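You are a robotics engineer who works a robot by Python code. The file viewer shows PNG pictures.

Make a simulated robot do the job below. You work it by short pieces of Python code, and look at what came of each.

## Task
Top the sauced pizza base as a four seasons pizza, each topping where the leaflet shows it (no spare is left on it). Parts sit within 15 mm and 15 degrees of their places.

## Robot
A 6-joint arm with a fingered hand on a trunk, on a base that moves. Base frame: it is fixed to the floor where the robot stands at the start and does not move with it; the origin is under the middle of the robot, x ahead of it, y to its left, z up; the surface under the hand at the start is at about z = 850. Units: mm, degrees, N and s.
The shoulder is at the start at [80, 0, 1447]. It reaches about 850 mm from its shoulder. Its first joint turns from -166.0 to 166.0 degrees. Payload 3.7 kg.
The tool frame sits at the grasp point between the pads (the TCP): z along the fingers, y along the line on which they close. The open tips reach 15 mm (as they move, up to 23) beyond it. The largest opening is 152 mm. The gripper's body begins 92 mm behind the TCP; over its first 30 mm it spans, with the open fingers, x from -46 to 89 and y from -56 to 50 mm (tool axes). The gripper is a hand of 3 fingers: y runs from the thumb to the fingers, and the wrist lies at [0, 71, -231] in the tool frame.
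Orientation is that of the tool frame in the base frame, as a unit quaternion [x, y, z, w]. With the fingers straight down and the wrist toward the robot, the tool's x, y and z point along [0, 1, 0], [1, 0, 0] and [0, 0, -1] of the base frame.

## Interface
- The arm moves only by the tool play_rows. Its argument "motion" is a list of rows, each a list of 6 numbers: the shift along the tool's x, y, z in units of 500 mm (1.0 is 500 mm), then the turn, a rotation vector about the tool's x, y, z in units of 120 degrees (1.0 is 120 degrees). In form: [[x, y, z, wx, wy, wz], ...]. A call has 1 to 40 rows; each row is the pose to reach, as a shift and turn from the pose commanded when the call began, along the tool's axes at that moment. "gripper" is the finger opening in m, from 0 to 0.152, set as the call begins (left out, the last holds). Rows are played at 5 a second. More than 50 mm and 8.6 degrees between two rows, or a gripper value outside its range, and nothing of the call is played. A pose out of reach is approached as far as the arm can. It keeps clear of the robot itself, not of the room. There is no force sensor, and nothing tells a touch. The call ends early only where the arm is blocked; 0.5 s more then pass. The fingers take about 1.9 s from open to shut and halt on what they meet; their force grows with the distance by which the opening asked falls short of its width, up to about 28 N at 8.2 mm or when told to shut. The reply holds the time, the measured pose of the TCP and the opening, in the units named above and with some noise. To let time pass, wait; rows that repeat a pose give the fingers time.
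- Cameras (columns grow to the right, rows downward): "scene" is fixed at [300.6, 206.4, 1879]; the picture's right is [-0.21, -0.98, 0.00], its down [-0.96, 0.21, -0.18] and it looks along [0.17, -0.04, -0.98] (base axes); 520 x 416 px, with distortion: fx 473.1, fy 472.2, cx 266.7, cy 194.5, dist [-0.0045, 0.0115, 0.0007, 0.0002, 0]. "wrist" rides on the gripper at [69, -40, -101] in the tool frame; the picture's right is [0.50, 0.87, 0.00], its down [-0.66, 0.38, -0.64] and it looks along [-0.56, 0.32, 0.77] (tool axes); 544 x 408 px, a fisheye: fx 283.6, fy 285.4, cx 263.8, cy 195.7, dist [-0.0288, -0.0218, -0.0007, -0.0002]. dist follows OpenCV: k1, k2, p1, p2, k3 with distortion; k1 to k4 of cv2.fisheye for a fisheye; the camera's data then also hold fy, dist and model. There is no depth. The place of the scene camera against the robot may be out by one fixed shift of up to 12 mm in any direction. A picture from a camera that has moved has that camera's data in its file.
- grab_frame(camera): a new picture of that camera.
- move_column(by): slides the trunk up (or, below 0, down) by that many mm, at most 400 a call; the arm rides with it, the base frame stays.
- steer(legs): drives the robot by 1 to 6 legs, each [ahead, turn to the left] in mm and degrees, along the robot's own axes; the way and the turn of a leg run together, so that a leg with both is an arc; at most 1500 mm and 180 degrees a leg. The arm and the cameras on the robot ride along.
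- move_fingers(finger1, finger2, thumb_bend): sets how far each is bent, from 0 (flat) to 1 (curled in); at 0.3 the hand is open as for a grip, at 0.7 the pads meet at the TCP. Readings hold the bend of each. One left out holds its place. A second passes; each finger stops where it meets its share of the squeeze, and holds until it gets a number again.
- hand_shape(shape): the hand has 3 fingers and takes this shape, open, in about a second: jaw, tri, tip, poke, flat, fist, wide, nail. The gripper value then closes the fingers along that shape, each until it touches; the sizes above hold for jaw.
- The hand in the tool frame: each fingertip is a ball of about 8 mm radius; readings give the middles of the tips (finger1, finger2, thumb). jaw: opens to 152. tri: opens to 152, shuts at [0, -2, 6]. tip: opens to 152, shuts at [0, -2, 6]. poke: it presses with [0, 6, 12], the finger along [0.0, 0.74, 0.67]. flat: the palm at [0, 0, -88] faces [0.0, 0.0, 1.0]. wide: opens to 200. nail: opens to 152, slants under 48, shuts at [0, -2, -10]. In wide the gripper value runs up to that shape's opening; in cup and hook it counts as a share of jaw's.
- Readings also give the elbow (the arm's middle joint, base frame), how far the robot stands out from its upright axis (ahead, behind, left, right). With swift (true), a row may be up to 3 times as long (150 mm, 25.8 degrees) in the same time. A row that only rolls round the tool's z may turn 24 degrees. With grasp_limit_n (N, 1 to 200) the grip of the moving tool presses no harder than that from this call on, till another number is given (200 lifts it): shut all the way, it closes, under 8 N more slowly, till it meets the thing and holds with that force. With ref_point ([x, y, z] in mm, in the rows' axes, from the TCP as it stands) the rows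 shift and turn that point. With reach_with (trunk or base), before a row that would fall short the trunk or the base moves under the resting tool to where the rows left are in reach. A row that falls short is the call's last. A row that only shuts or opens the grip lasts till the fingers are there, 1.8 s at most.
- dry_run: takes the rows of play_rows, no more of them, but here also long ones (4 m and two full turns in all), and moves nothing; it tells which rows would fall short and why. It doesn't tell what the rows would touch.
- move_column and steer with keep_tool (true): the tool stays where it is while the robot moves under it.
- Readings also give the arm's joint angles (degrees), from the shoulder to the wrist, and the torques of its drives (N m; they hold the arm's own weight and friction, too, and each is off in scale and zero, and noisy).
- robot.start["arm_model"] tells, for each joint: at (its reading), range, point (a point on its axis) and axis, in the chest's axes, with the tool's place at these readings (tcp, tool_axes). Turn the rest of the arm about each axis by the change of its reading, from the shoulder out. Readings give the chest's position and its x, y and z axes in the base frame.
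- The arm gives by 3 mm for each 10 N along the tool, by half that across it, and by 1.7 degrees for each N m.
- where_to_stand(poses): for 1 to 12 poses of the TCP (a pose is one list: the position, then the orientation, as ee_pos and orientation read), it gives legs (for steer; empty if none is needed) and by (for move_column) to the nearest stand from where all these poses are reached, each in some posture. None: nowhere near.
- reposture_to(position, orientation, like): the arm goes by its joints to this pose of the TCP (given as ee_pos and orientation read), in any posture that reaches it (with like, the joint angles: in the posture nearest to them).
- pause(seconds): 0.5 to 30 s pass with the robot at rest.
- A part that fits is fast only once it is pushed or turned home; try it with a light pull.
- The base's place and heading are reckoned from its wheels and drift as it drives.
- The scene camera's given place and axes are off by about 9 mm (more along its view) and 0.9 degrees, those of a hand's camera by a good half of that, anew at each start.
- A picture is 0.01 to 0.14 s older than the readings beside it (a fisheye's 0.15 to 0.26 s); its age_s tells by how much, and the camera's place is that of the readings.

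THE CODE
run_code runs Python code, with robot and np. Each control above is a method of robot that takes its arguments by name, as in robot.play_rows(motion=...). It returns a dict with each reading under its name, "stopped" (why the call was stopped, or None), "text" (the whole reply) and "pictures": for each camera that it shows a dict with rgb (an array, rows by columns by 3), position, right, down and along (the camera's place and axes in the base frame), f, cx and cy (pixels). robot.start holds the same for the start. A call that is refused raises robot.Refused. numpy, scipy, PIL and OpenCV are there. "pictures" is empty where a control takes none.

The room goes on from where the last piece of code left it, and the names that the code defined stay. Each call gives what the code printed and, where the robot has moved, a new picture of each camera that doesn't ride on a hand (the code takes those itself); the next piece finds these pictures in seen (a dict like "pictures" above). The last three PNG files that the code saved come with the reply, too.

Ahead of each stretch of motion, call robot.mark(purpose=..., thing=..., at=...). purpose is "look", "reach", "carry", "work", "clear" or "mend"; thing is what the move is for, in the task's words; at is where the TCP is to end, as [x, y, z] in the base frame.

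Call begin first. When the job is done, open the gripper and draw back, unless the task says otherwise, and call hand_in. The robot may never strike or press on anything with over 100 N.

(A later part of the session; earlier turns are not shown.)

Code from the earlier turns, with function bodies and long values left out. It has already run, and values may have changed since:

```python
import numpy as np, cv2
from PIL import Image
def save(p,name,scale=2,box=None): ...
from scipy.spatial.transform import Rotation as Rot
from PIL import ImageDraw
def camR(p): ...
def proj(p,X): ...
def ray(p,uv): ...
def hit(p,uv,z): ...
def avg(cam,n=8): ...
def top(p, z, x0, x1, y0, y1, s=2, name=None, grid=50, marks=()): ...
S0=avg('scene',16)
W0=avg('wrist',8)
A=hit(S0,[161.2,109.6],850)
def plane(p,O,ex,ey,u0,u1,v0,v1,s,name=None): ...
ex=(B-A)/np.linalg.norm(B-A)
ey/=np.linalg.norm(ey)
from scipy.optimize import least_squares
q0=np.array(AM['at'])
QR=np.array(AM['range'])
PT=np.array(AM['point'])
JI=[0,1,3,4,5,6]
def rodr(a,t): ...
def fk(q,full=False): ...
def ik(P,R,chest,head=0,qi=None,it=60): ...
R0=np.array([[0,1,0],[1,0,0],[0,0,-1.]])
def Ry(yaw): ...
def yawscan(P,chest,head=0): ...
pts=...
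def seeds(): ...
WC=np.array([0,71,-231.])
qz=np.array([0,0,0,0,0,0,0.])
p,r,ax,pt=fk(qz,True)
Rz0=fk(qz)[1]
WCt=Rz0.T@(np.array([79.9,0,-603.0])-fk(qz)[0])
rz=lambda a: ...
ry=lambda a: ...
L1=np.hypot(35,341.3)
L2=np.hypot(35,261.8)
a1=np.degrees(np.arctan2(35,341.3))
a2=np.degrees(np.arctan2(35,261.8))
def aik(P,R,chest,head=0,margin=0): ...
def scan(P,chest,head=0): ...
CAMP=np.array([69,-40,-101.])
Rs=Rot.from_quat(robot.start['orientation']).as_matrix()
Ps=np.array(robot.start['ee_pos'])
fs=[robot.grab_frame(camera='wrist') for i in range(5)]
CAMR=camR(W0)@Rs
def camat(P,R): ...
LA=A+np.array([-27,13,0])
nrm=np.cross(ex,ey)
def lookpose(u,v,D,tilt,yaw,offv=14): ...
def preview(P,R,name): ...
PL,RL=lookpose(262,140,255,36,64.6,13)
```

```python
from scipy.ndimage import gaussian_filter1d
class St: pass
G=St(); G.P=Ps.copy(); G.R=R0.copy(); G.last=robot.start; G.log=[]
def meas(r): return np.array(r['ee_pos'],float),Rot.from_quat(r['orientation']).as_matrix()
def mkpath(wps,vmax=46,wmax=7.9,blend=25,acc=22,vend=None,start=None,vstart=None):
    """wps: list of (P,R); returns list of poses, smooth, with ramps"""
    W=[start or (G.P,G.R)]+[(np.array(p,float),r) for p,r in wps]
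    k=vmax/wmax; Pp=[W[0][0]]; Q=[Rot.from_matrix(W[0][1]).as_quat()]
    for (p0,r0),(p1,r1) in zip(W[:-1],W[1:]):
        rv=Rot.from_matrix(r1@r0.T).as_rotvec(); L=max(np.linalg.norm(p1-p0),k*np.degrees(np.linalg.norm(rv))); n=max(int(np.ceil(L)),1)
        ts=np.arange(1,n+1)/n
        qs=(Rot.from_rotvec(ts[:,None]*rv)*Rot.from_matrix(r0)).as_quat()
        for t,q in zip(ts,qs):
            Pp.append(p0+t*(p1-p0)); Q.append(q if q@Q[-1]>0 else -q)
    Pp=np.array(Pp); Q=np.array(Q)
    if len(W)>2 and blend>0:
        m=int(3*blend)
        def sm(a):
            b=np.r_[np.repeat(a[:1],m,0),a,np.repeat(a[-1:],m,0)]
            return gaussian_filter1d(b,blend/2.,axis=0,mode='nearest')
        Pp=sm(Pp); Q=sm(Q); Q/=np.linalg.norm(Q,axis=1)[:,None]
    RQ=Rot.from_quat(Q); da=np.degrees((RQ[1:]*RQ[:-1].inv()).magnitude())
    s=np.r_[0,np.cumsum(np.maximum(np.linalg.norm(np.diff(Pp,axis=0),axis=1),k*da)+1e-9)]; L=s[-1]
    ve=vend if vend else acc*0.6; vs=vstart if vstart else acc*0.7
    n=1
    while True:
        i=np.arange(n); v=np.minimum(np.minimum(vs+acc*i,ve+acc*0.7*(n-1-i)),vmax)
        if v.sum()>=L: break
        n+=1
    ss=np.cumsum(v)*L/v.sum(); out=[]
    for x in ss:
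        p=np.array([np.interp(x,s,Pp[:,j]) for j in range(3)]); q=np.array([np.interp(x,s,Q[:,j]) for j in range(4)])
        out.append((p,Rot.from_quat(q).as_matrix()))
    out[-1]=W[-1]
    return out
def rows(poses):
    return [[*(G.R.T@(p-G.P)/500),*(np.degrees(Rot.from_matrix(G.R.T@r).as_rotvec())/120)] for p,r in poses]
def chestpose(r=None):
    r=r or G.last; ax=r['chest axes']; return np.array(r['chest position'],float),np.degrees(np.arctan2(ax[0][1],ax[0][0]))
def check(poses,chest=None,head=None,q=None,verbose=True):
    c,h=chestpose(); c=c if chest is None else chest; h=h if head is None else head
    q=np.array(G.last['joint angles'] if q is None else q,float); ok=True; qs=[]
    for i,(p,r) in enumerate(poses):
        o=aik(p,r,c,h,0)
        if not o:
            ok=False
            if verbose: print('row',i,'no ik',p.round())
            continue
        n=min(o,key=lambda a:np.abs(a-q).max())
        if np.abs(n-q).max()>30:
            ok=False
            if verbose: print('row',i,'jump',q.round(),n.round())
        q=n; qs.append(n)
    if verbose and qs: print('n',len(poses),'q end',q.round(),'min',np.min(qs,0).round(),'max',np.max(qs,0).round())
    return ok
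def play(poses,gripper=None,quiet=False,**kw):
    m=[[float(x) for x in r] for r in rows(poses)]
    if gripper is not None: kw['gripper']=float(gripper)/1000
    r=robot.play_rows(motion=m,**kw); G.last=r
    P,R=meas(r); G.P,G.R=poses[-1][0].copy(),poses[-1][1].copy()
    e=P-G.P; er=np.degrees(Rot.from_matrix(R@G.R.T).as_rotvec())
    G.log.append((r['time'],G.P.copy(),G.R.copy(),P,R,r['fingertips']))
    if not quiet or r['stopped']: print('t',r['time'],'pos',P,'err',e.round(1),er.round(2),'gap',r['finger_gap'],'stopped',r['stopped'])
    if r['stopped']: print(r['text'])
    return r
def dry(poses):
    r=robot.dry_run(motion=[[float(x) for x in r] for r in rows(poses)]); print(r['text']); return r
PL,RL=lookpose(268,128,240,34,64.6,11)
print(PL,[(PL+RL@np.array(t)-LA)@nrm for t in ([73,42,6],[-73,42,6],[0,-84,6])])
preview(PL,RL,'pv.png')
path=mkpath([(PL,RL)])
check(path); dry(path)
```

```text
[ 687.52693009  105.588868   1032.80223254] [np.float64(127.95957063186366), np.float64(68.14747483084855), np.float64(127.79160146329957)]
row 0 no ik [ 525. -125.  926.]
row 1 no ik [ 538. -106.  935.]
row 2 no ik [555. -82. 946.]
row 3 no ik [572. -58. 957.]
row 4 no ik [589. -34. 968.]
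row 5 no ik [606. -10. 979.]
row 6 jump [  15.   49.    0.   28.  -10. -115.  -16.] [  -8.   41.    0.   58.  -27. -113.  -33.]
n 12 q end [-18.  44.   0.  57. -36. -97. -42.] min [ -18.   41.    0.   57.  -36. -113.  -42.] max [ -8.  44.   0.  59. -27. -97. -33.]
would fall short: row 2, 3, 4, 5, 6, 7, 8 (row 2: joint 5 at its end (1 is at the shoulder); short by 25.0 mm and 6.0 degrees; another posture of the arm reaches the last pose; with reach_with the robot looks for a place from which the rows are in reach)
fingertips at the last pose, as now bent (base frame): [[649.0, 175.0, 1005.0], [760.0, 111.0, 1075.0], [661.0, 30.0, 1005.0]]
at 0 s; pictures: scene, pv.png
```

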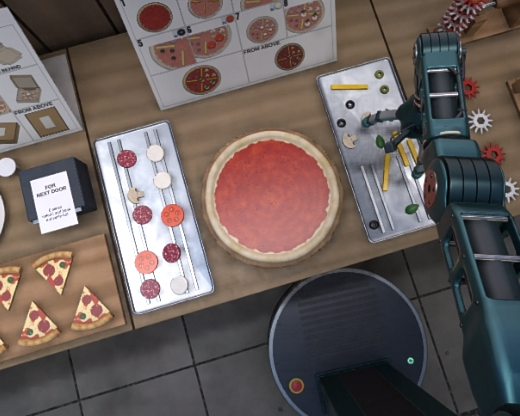

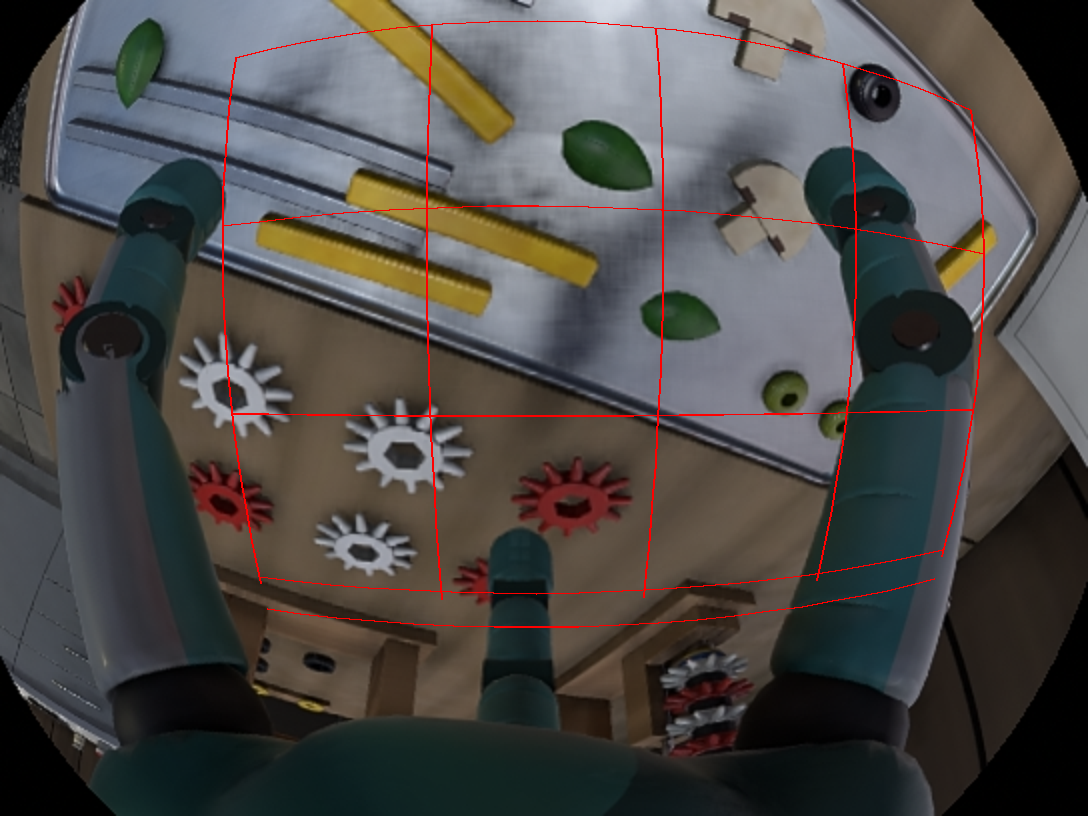

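```python
def wfk(q,chest=None,head=None):
    c,h=chestpose(); c=c if chest is None else chest; h=h if head is None else head
    p,r=fk(q); return rz(h)@p+c, rz(h)@r
def jway(a,b,n=10,qa=None,chest=None,head=None):
    c,h=chestpose(); c=c if chest is None else chest; h=h if head is None else head
    qc=np.array(G.last['joint angles'] if qa is None else qa,float)
    q1=min(aik(*a,c,h,-2),key=lambda x:np.abs(x-qc).max()); q2=min(aik(*b,c,h,0),key=lambda x:np.abs(x-q1).max())
    return [wfk(q1+(q2-q1)*t,c,h) for t in np.arange(1,n)/n]+[b]
wp=jway((G.P,G.R),(PL,RL))
path=mkpath(wp,blend=10)
tips=np.array(robot.start['fingertips'])
for p,r in path: print(p.round(),(p+tips@r.T)[:,2].min().round(),((p+tips@r.T-LA)@nrm).min().round())
check(path); d=dry(path)
```

```text
[ 527. -128.  924.] 916.0 178.0
[ 546. -116.  928.] 917.0 165.0
[568. -99. 935.] 919.0 143.0
[590. -80. 943.] 923.0 123.0
[610. -58. 952.] 929.0 106.0
[628. -35. 963.] 937.0 91.0
[645.  -9. 975.] 947.0 80.0
[660.  18. 988.] 959.0 72.0
[ 672.   48. 1003.] 973.0 67.0
[ 681.   77. 1018.] 989.0 66.0
[ 685.   96. 1028.] 999.0 68.0
[ 688.  106. 1033.] 1004.0 69.0
n 12 q end [-18.  44.   0.  57. -36. -97. -42.] min [ -18.   44.    0.   28.  -36. -114.  -42.] max [ 14.  49.   0.  57. -11. -97. -17.]
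every row is in reach
fingertips at the last pose, as now bent (base frame): [[649.0, 175.0, 1005.0], [760.0, 111.0, 1075.0], [661.0, 30.0, 1005.0]]
at 0 s; pictures: scene
```

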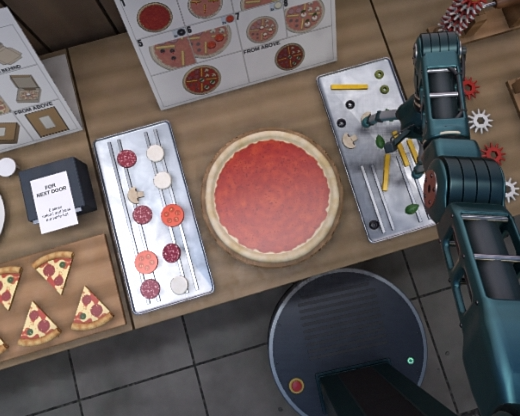

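```python
robot.mark(purpose='look',thing='leaflet',at=[float(x) for x in PL.round()])
r=play(path); print(r['text'])
import time; time.sleep(0.4)
W1=avg('wrist',10); S1=avg('scene',8)
print({k:v for k,v in W1.items() if k!='rgb'})
Image.fromarray(W1['rgb'][::-1,::-1]).resize((1632,1224),Image.BICUBIC).save('w.png')
im=plane(W1,LA,ex,ey,-20,440,-20,320,3.5,'l.png')
```

```text
t 2.8 pos [ 687.6  104.4 1032.2] err [ 0.1 -1.2 -0.6] [-0.15  0.08 -0.25] gap 152.0 stopped None
time: 2.8
ee_pos: [687.6, 104.4, 1032.2]
orientation: [0.212, 0.933, 0.085, 0.279]
finger_gap: 152.0
shape: jaw
bend: [0.3, 0.3, 0.3]
fingertips: [[73.0, 42.5, 5.8], [-72.8, 42.0, 5.4], [0.3, -83.4, 5.9]]
joint angles: [-17.4, 44.3, 0.0, 56.7, -35.8, -97.1, -42.5]
joint torques: [-0.3, 17.73, 2.92, 6.12, -0.36, -0.12, 0.08]
elbow: [332.7, 77.9, 1228.3]
joints allow a turn about the tool's z of: [230.0, -120.0]
trunk travel left (down, up): [-807.0, 33.0]
robot x, y, heading: [-2.5, 0.2, 0.0]
stands out: [772.0, 268.0, 304.0, 304.0]
chest position: [0.3, 0.1, 1447.7]
chest axes: [[1.0, 0.0, 0.0001], [0.0, 1.0, -0.0001], [-0.0001, 0.0001, 1.0]]
{'position': array([ 564.1,   96. , 1072.2]), 'right': array([-0.0785,  0.9969, -0.0018]), 'down': array([0.274 , 0.0233, 0.9614]), 'along': array([ 0.9585,  0.0749, -0.275 ]), 'f': 283.6, 'cx': 263.8, 'cy': 195.7, 'fy': 285.4, 'dist': array([-0.0288, -0.0218, -0.0007, -0.0002]), 'model': 'fisheye', 'age_s': 0.241}
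at 3 s; pictures: scene, w.png, l.png
```

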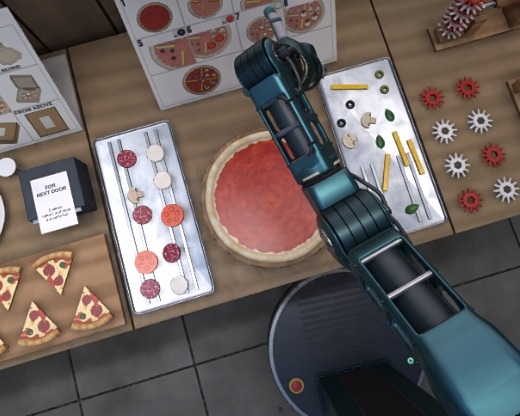

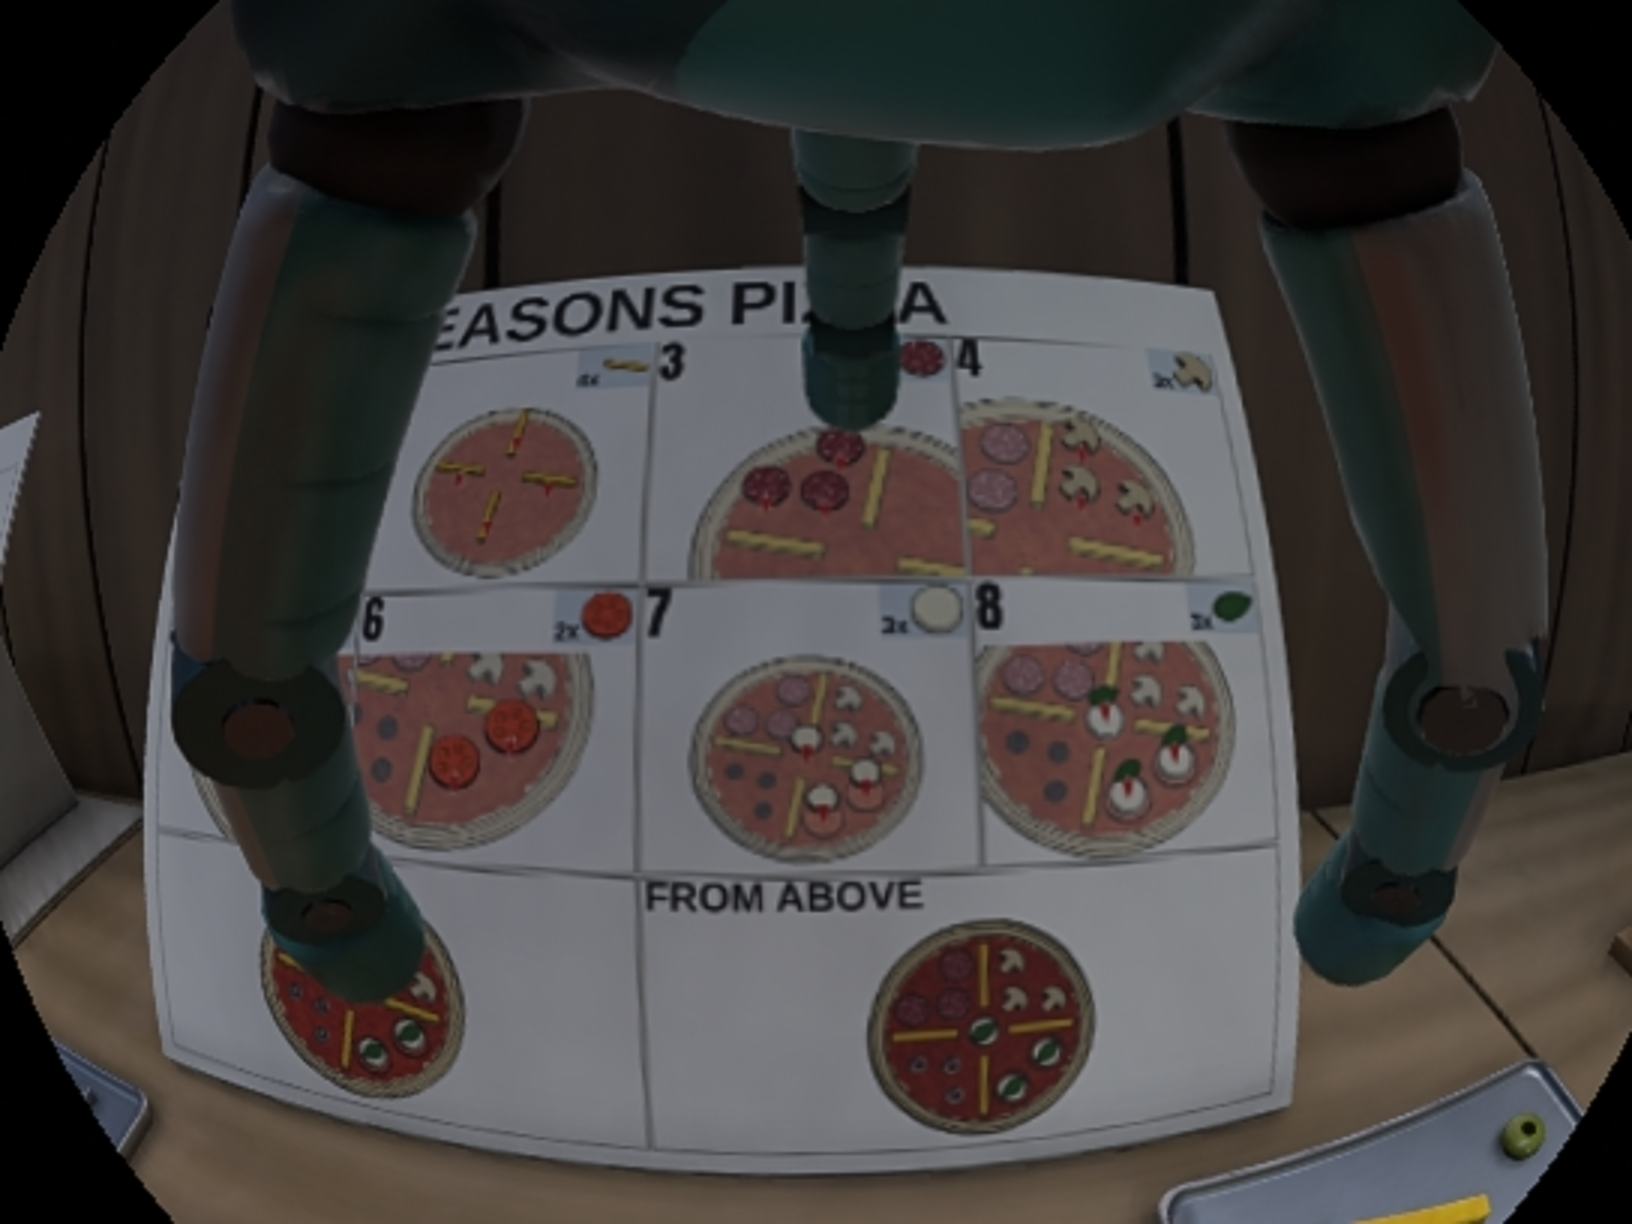

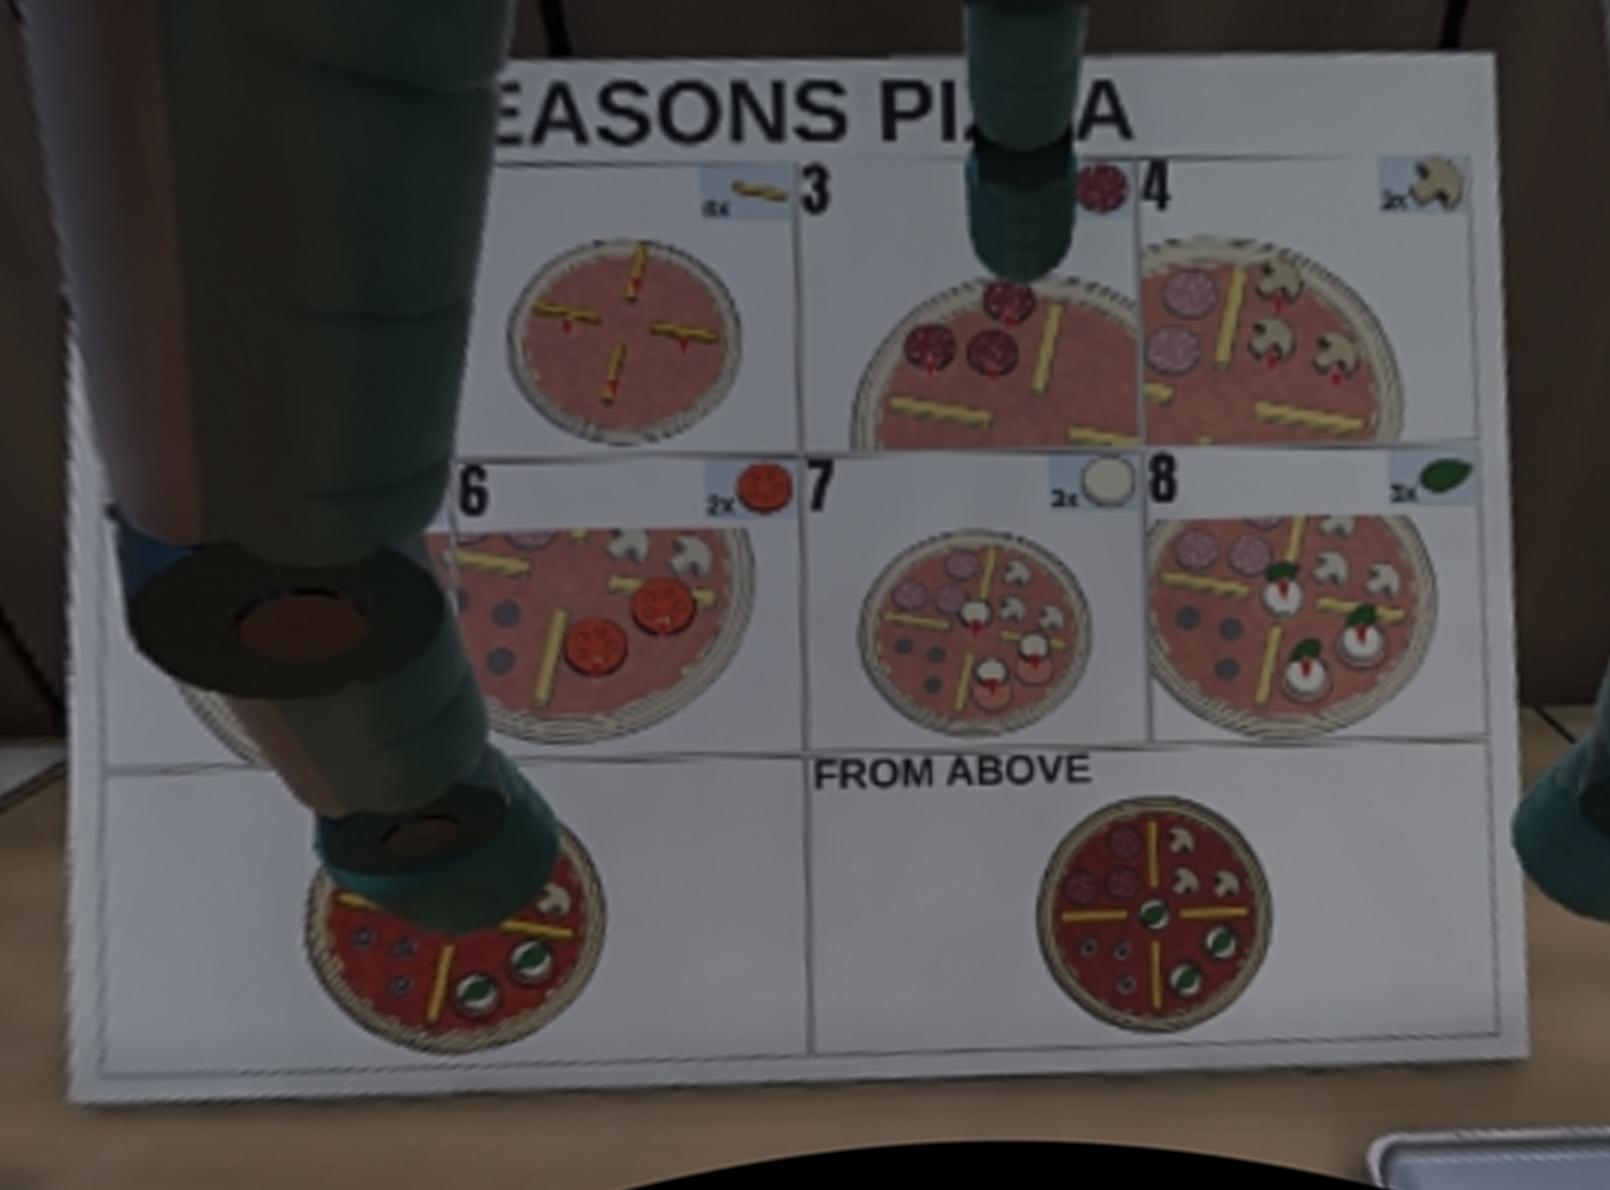

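```python
def avgf(cam,n):
    fs=[robot.grab_frame(camera=cam)['pictures'][cam] for i in range(n)]
    p=dict(fs[-1]); p['rgb']=np.mean([f['rgb'].astype(np.float32) for f in fs],0).astype(np.float32); 
    print('frame diff',np.abs(fs[0]['rgb'].astype(float)-fs[-1]['rgb']).mean())
    return p
W1f=avgf('wrist',20)
# leaflet sheet corners in the rectified picture -> rays -> PnP
def l2X(px): return LA+(px[0]/3.5-20)*ex+(320-px[1]/3.5)*ey
known=[((70,1103),(0,0)),((1529,1057),(420,0)),((1495,53),(420,297))]
cpx=np.array([proj(W1,l2X(k[0])) for k in known]); print(cpx)
grid=[(104,1076),(811,1055),(1499,1034),(105,772),(806,756),(1486,739),(802,453),(1479,439),(797,161),(1471,157)]
gpx=np.array([proj(W1,l2X(k)) for k in grid]); 
gr=ray(W1,np.r_[cpx,gpx])
def res(x):
    Rr=Rot.from_rotvec(x[:3]).as_matrix()@np.array([ex,ey,nrm]).T; O=x[3:6]
    m,v0,v1,v2,v3,Ht=x[6:12]
    uv=[(0,0),(420,0),(420,Ht),(m,v0),(210,v0),(420-m,v0),(m,v1),(210,v1),(420-m,v1),(210,v2),(420-m,v2),(210,v3),(420-m,v3)]
    X=np.array([O+Rr@np.array([a,b,0]) for a,b in uv]); return (proj(W1,X)-np.r_[cpx,gpx]).ravel()
s=least_squares(res,np.r_[0,0,0,LA,9,8,94,180,265,297]); print(s.x.round(3),np.abs(s.fun).max(),s.fun.std())
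Rl=Rot.from_rotvec(s.x[:3]).as_matrix()@np.array([ex,ey,nrm]).T; OL=s.x[3:6]; print(Rl.T,np.degrees(np.arctan2(Rl[1,0],Rl[0,0])))
def show(im,name,g=2.0): Image.fromarray(np.clip(im*g,0,255).astype(np.uint8)).save(name)
im=plane(W1f,OL,Rl[:,0],Rl[:,1],272,352,5,85,14); show(im,'l.png',2.2)
im=plane(W1f,OL,Rl[:,0],Rl[:,1],205,420,90,270,7); show(im,'l2.png',2)
im=plane(W1f,OL,Rl[:,0],Rl[:,1],60,160,5,85,12); show(im,'l3.png',2.2)
```

```text
frame diff 7.528202794598231
[[488.84764096  55.70141831]
 [113.18843115  39.33650825]
 [138.97120442 310.4923979 ]]
[-1.20000e-02  1.80000e-02  2.70000e-02  6.99629e+02  3.73710e+02
  8.55439e+02  9.01700e+00  7.08400e+00  9.35680e+01  1.82668e+02
  2.68568e+02  2.99919e+02] 0.5814035724555424 0.24949686461230658
[[ 0.1069708  -0.99421075  0.01011064]
 [ 0.47924293  0.06046791  0.87559685]
 [-0.87113918 -0.08881784  0.48293677]] -83.85896014886556
at 3 s; pictures: l.png, l2.png, l3.png
```

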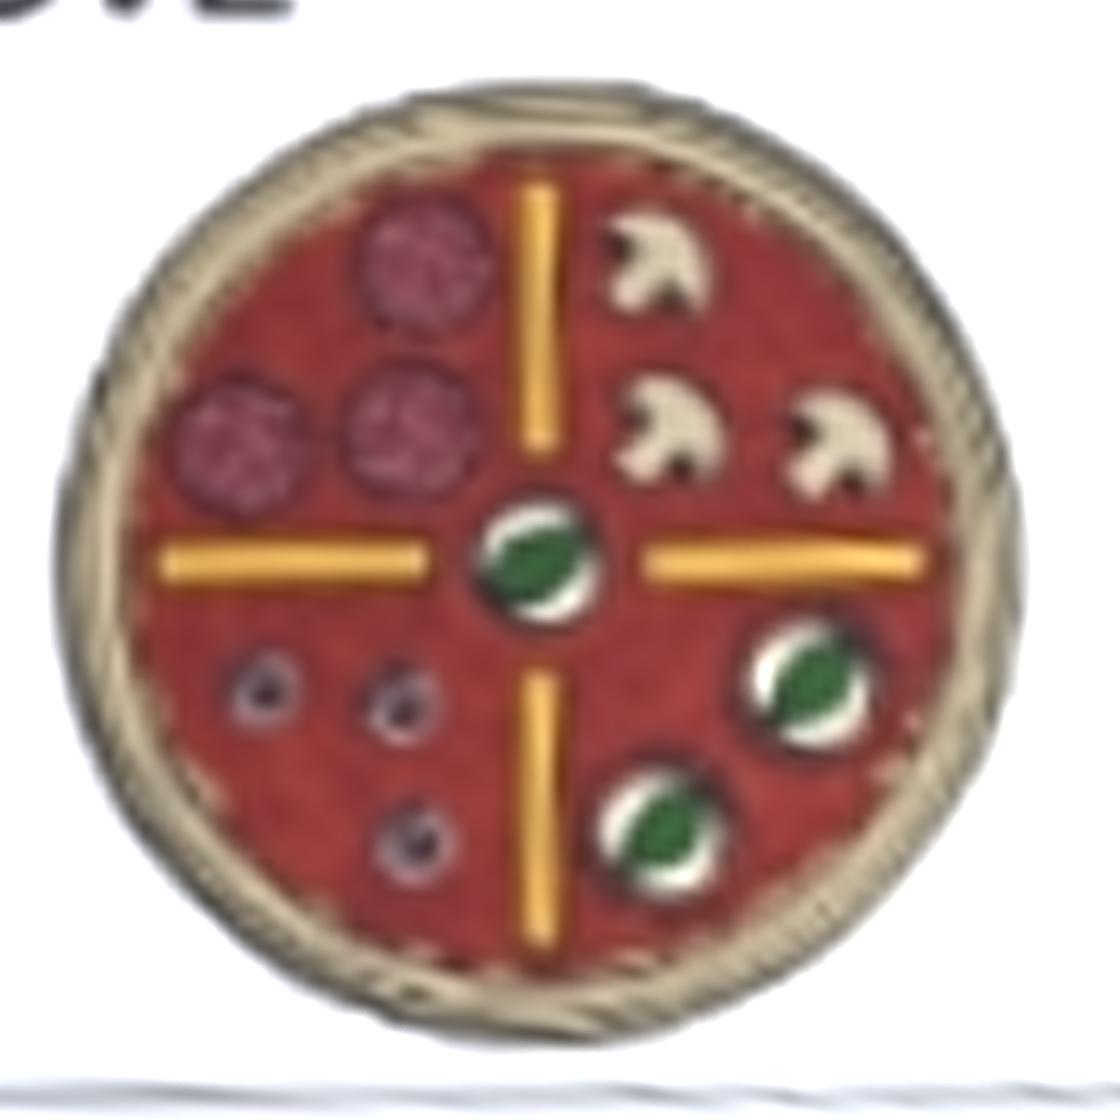

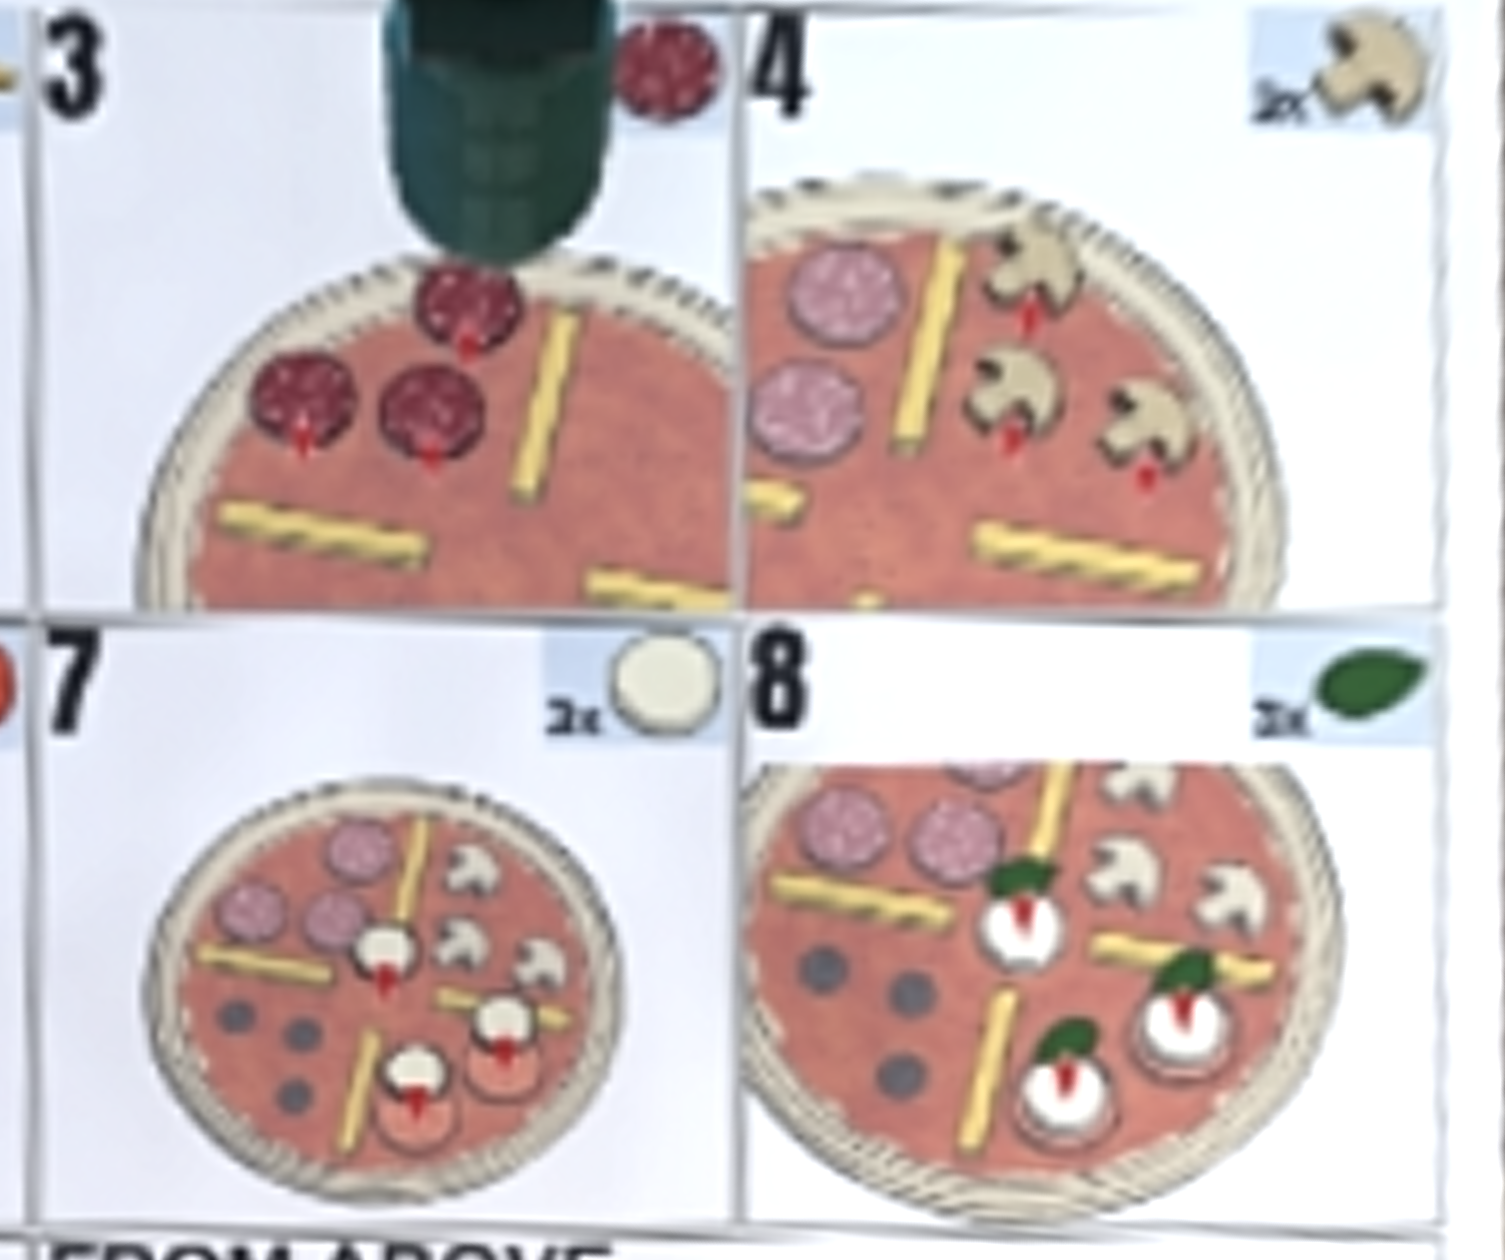

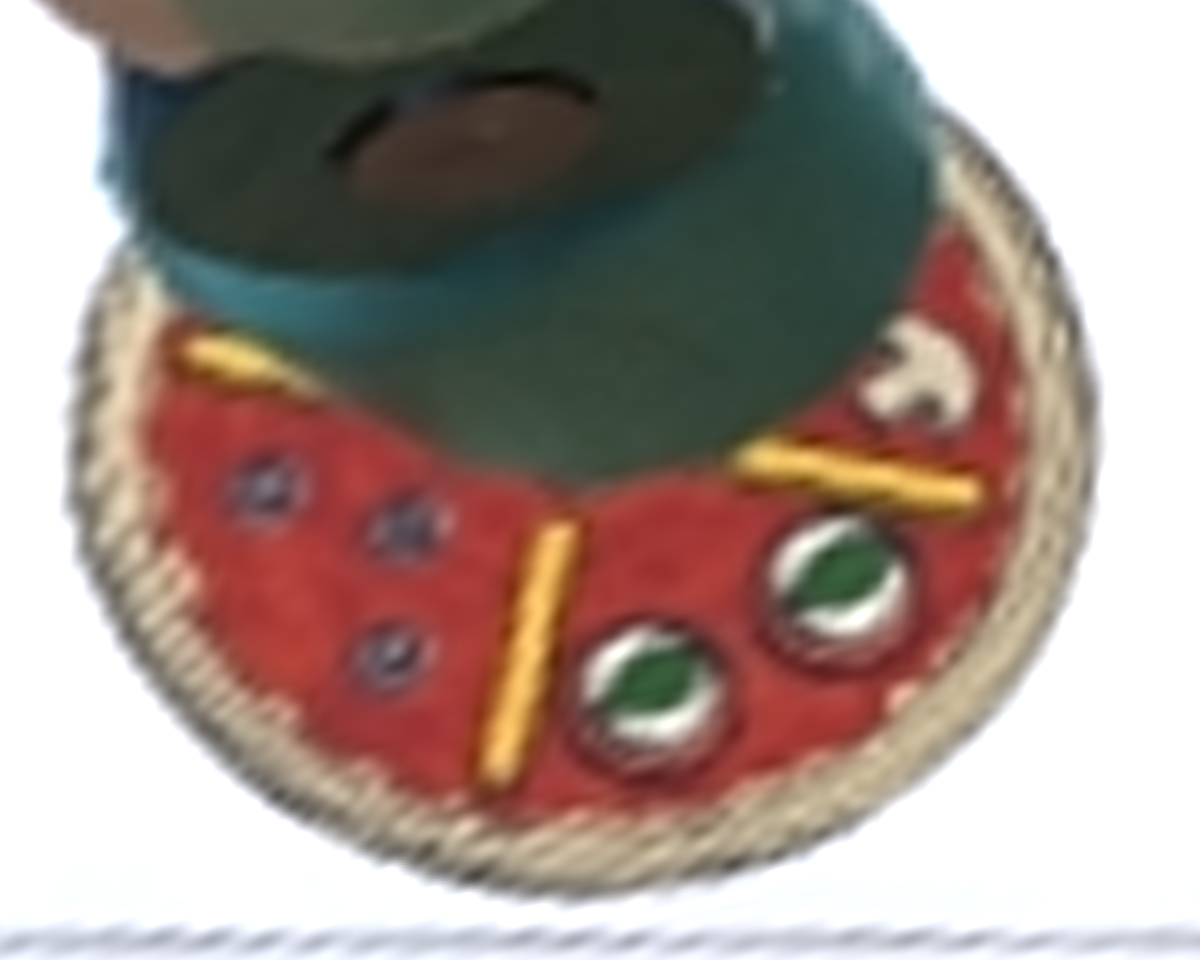

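```python
S1=avgf('scene',20)
def crop(p,box,scale,name,g=1.0,marks=(),step=10):
    a=np.clip(p['rgb'].astype(np.float32)*g,0,255).astype(np.uint8)
    x0,y0,x1,y1=box
    us=x0+(np.arange(int((x1-x0)*scale)))/scale; vs=y0+(np.arange(int((y1-y0)*scale)))/scale
    U,V=np.meshgrid(us.astype(np.float32),vs.astype(np.float32)); im=cv2.remap(a,U,V,cv2.INTER_CUBIC)
    I=Image.fromarray(im); D=ImageDraw.Draw(I,'RGBA')
    if step:
        for x in range(int(np.ceil(x0/step)*step),int(x1),step): D.line([((x-x0)*scale,0),((x-x0)*scale,6)],fill=(0,255,255,255)); D.text(((x-x0)*scale+2,6),str(x),fill=(255,255,0,255))
        for y in range(int(np.ceil(y0/step)*step),int(y1),step): D.line([(0,(y-y0)*scale),(6,(y-y0)*scale)],fill=(0,255,255,255)); D.text((8,(y-y0)*scale-4),str(y),fill=(255,255,0,255))
    for m in marks:
        if np.ndim(m)==2: D.line([((a-x0)*scale,(b-y0)*scale) for a,b in m],fill=(255,0,255,255)); continue
        u,v=(m[0]-x0)*scale,(m[1]-y0)*scale
        D.line([(u-6,v),(u+6,v)],fill=(255,0,0,255)); D.line([(u,v-6),(u,v+6)],fill=(255,0,0,255))
    if name: I.save(name)
    return I
def ball(p,C,r=8):
    d=C-p['position']; L=np.linalg.norm(d); d=d/L; a=np.cross(d,[0.3,0.2,1]); a/=np.linalg.norm(a); b=np.cross(d,a)
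    t=np.linspace(0,2*np.pi,40)[:,None]; return proj(p,C+r*(np.cos(t)*a+np.sin(t)*b))
crop(S1,(300,40,460,250),6,'a.png')
P1,R1=meas(G.last)
crop(W1,(0,0,544,408),3,'b.png',1.8,[ball(W1,P1+R1@t) for t in tips],step=20)
crop(W0,(0,0,544,408),3,'c.png',1.2,[ball(W0,Ps+Rs@t) for t in tips],step=20)
print(R1.T@(W1['position']-P1), camR(W1)@R1)
```

```text
frame diff 0.8505439472386588
[  70.09440959  -39.42984391 -102.24906432] [[ 0.50153253  0.86512206 -0.00201265]
 [-0.66206721  0.3823036  -0.6445307 ]
 [-0.55688136  0.32452465  0.7645418 ]]
at 3 s; pictures: a.png, b.png, c.png
```

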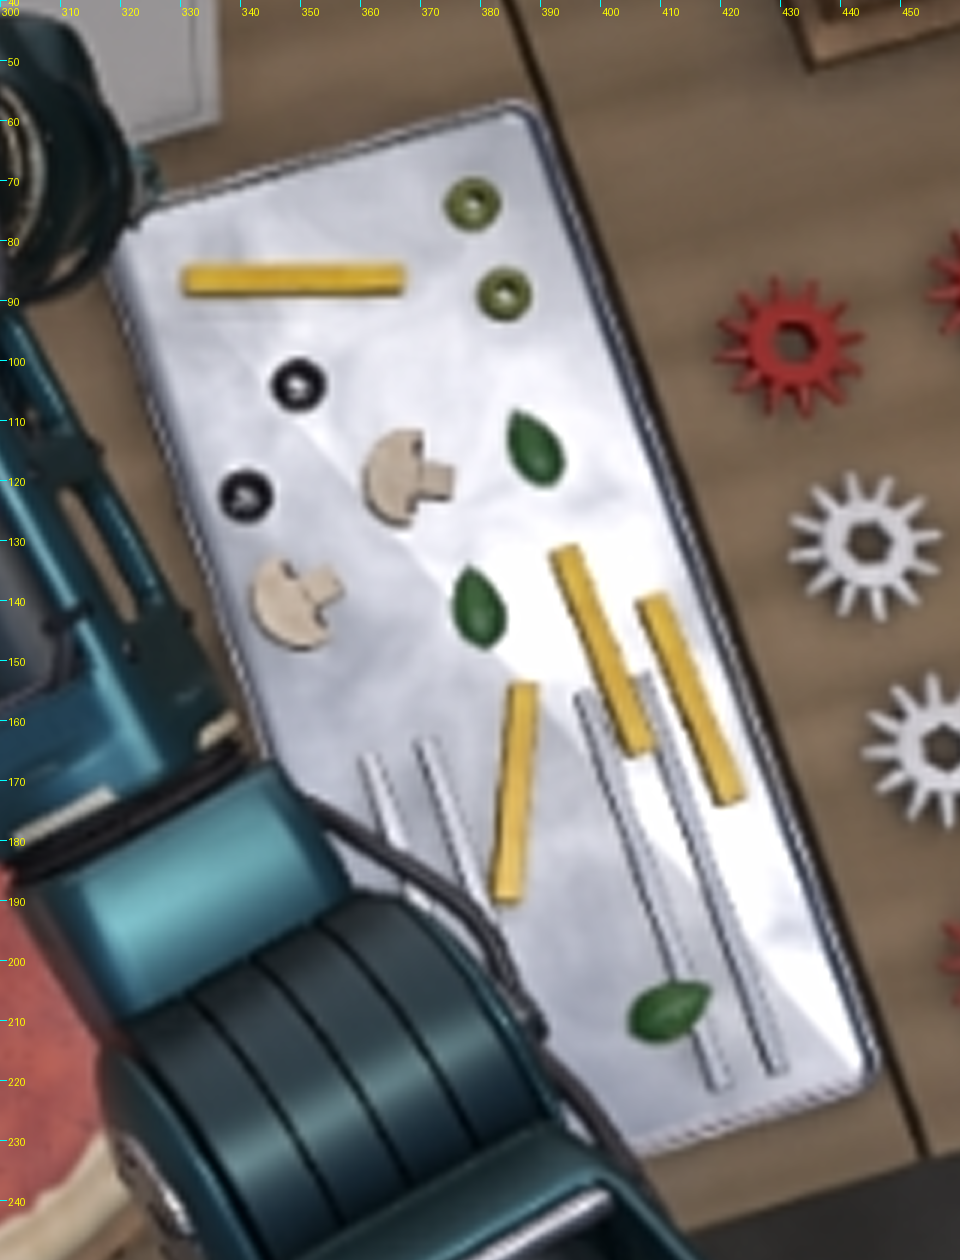

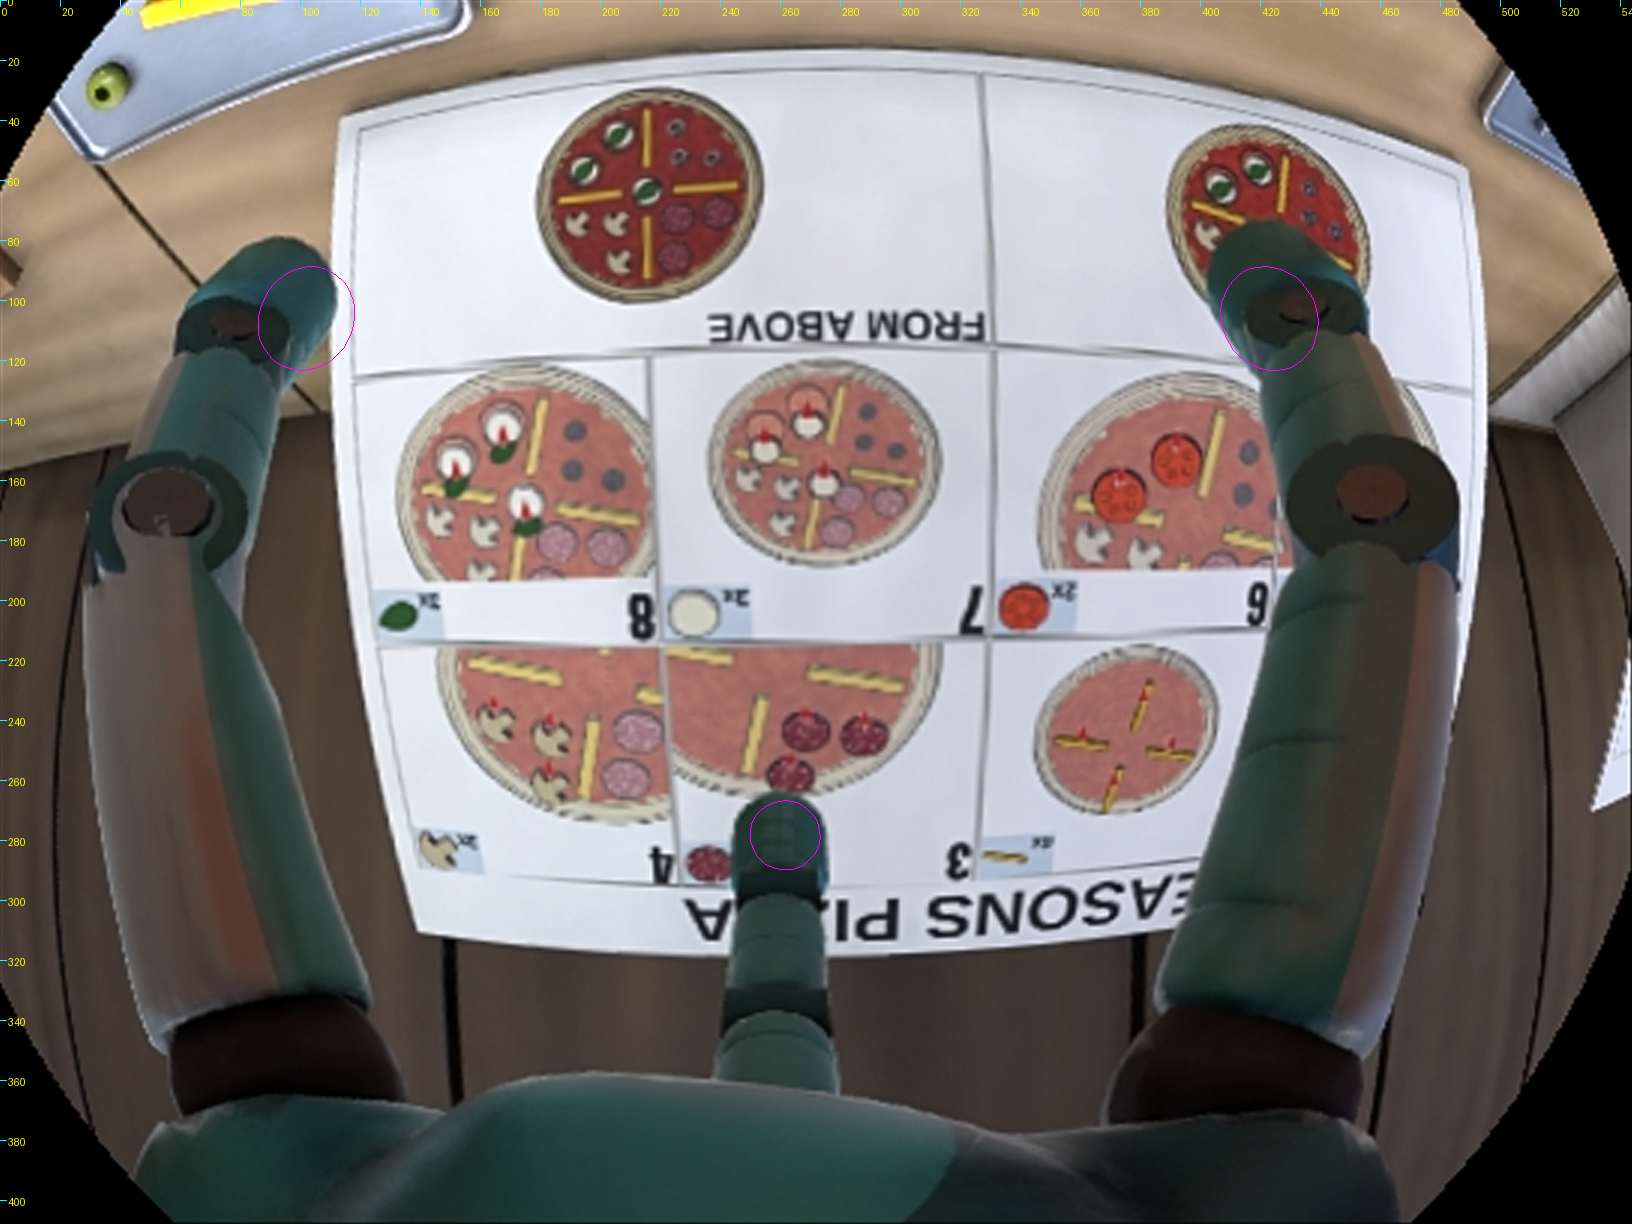

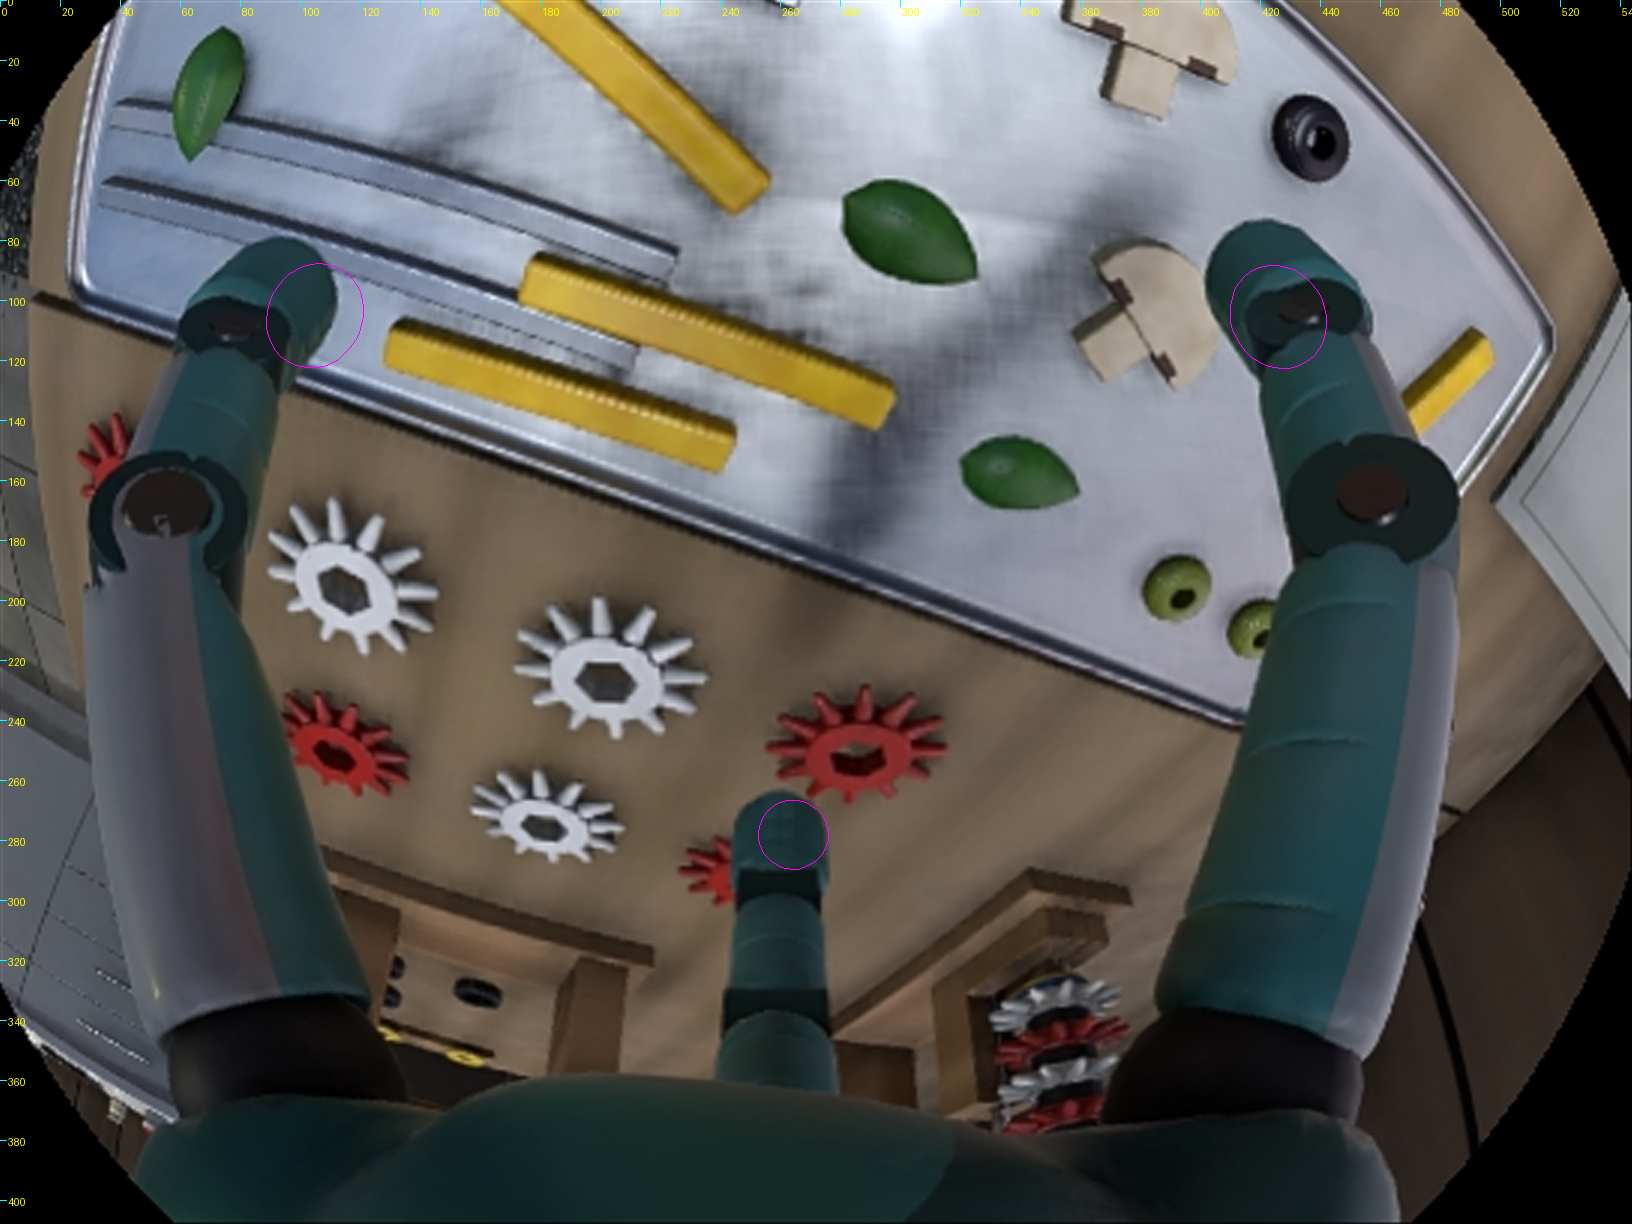

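```python
def montage(ims,name,cols=3):
    w=max(i.width for i in ims); h=max(i.height for i in ims); rws=(len(ims)+cols-1)//cols
    M=Image.new('RGB',(w*cols,h*rws))
    for k,i in enumerate(ims): M.paste(i,((k%cols)*w,(k//cols)*h))
    M.save(name)
montage([crop(W1f,b,8,None,2.0) for b in ((55,70,125,130),(395,65,465,125),(225,250,295,310))]+[crop(W0,b,8,None,1.5) for b in ((55,70,125,130),(395,65,465,125),(225,250,295,310))],'a.png')
montage([crop(S0,(350,100,400,140),12,None,1.5),crop(S0,(400,150,450,190),12,None,1.5),crop(S1,(420,70,520,220),5,None,1.2)],'b.png')
crop(S0,(110,0,350,120),6,'c.png',1.5)
```

```text
at 3 s; pictures: a.png, b.png, c.png
```

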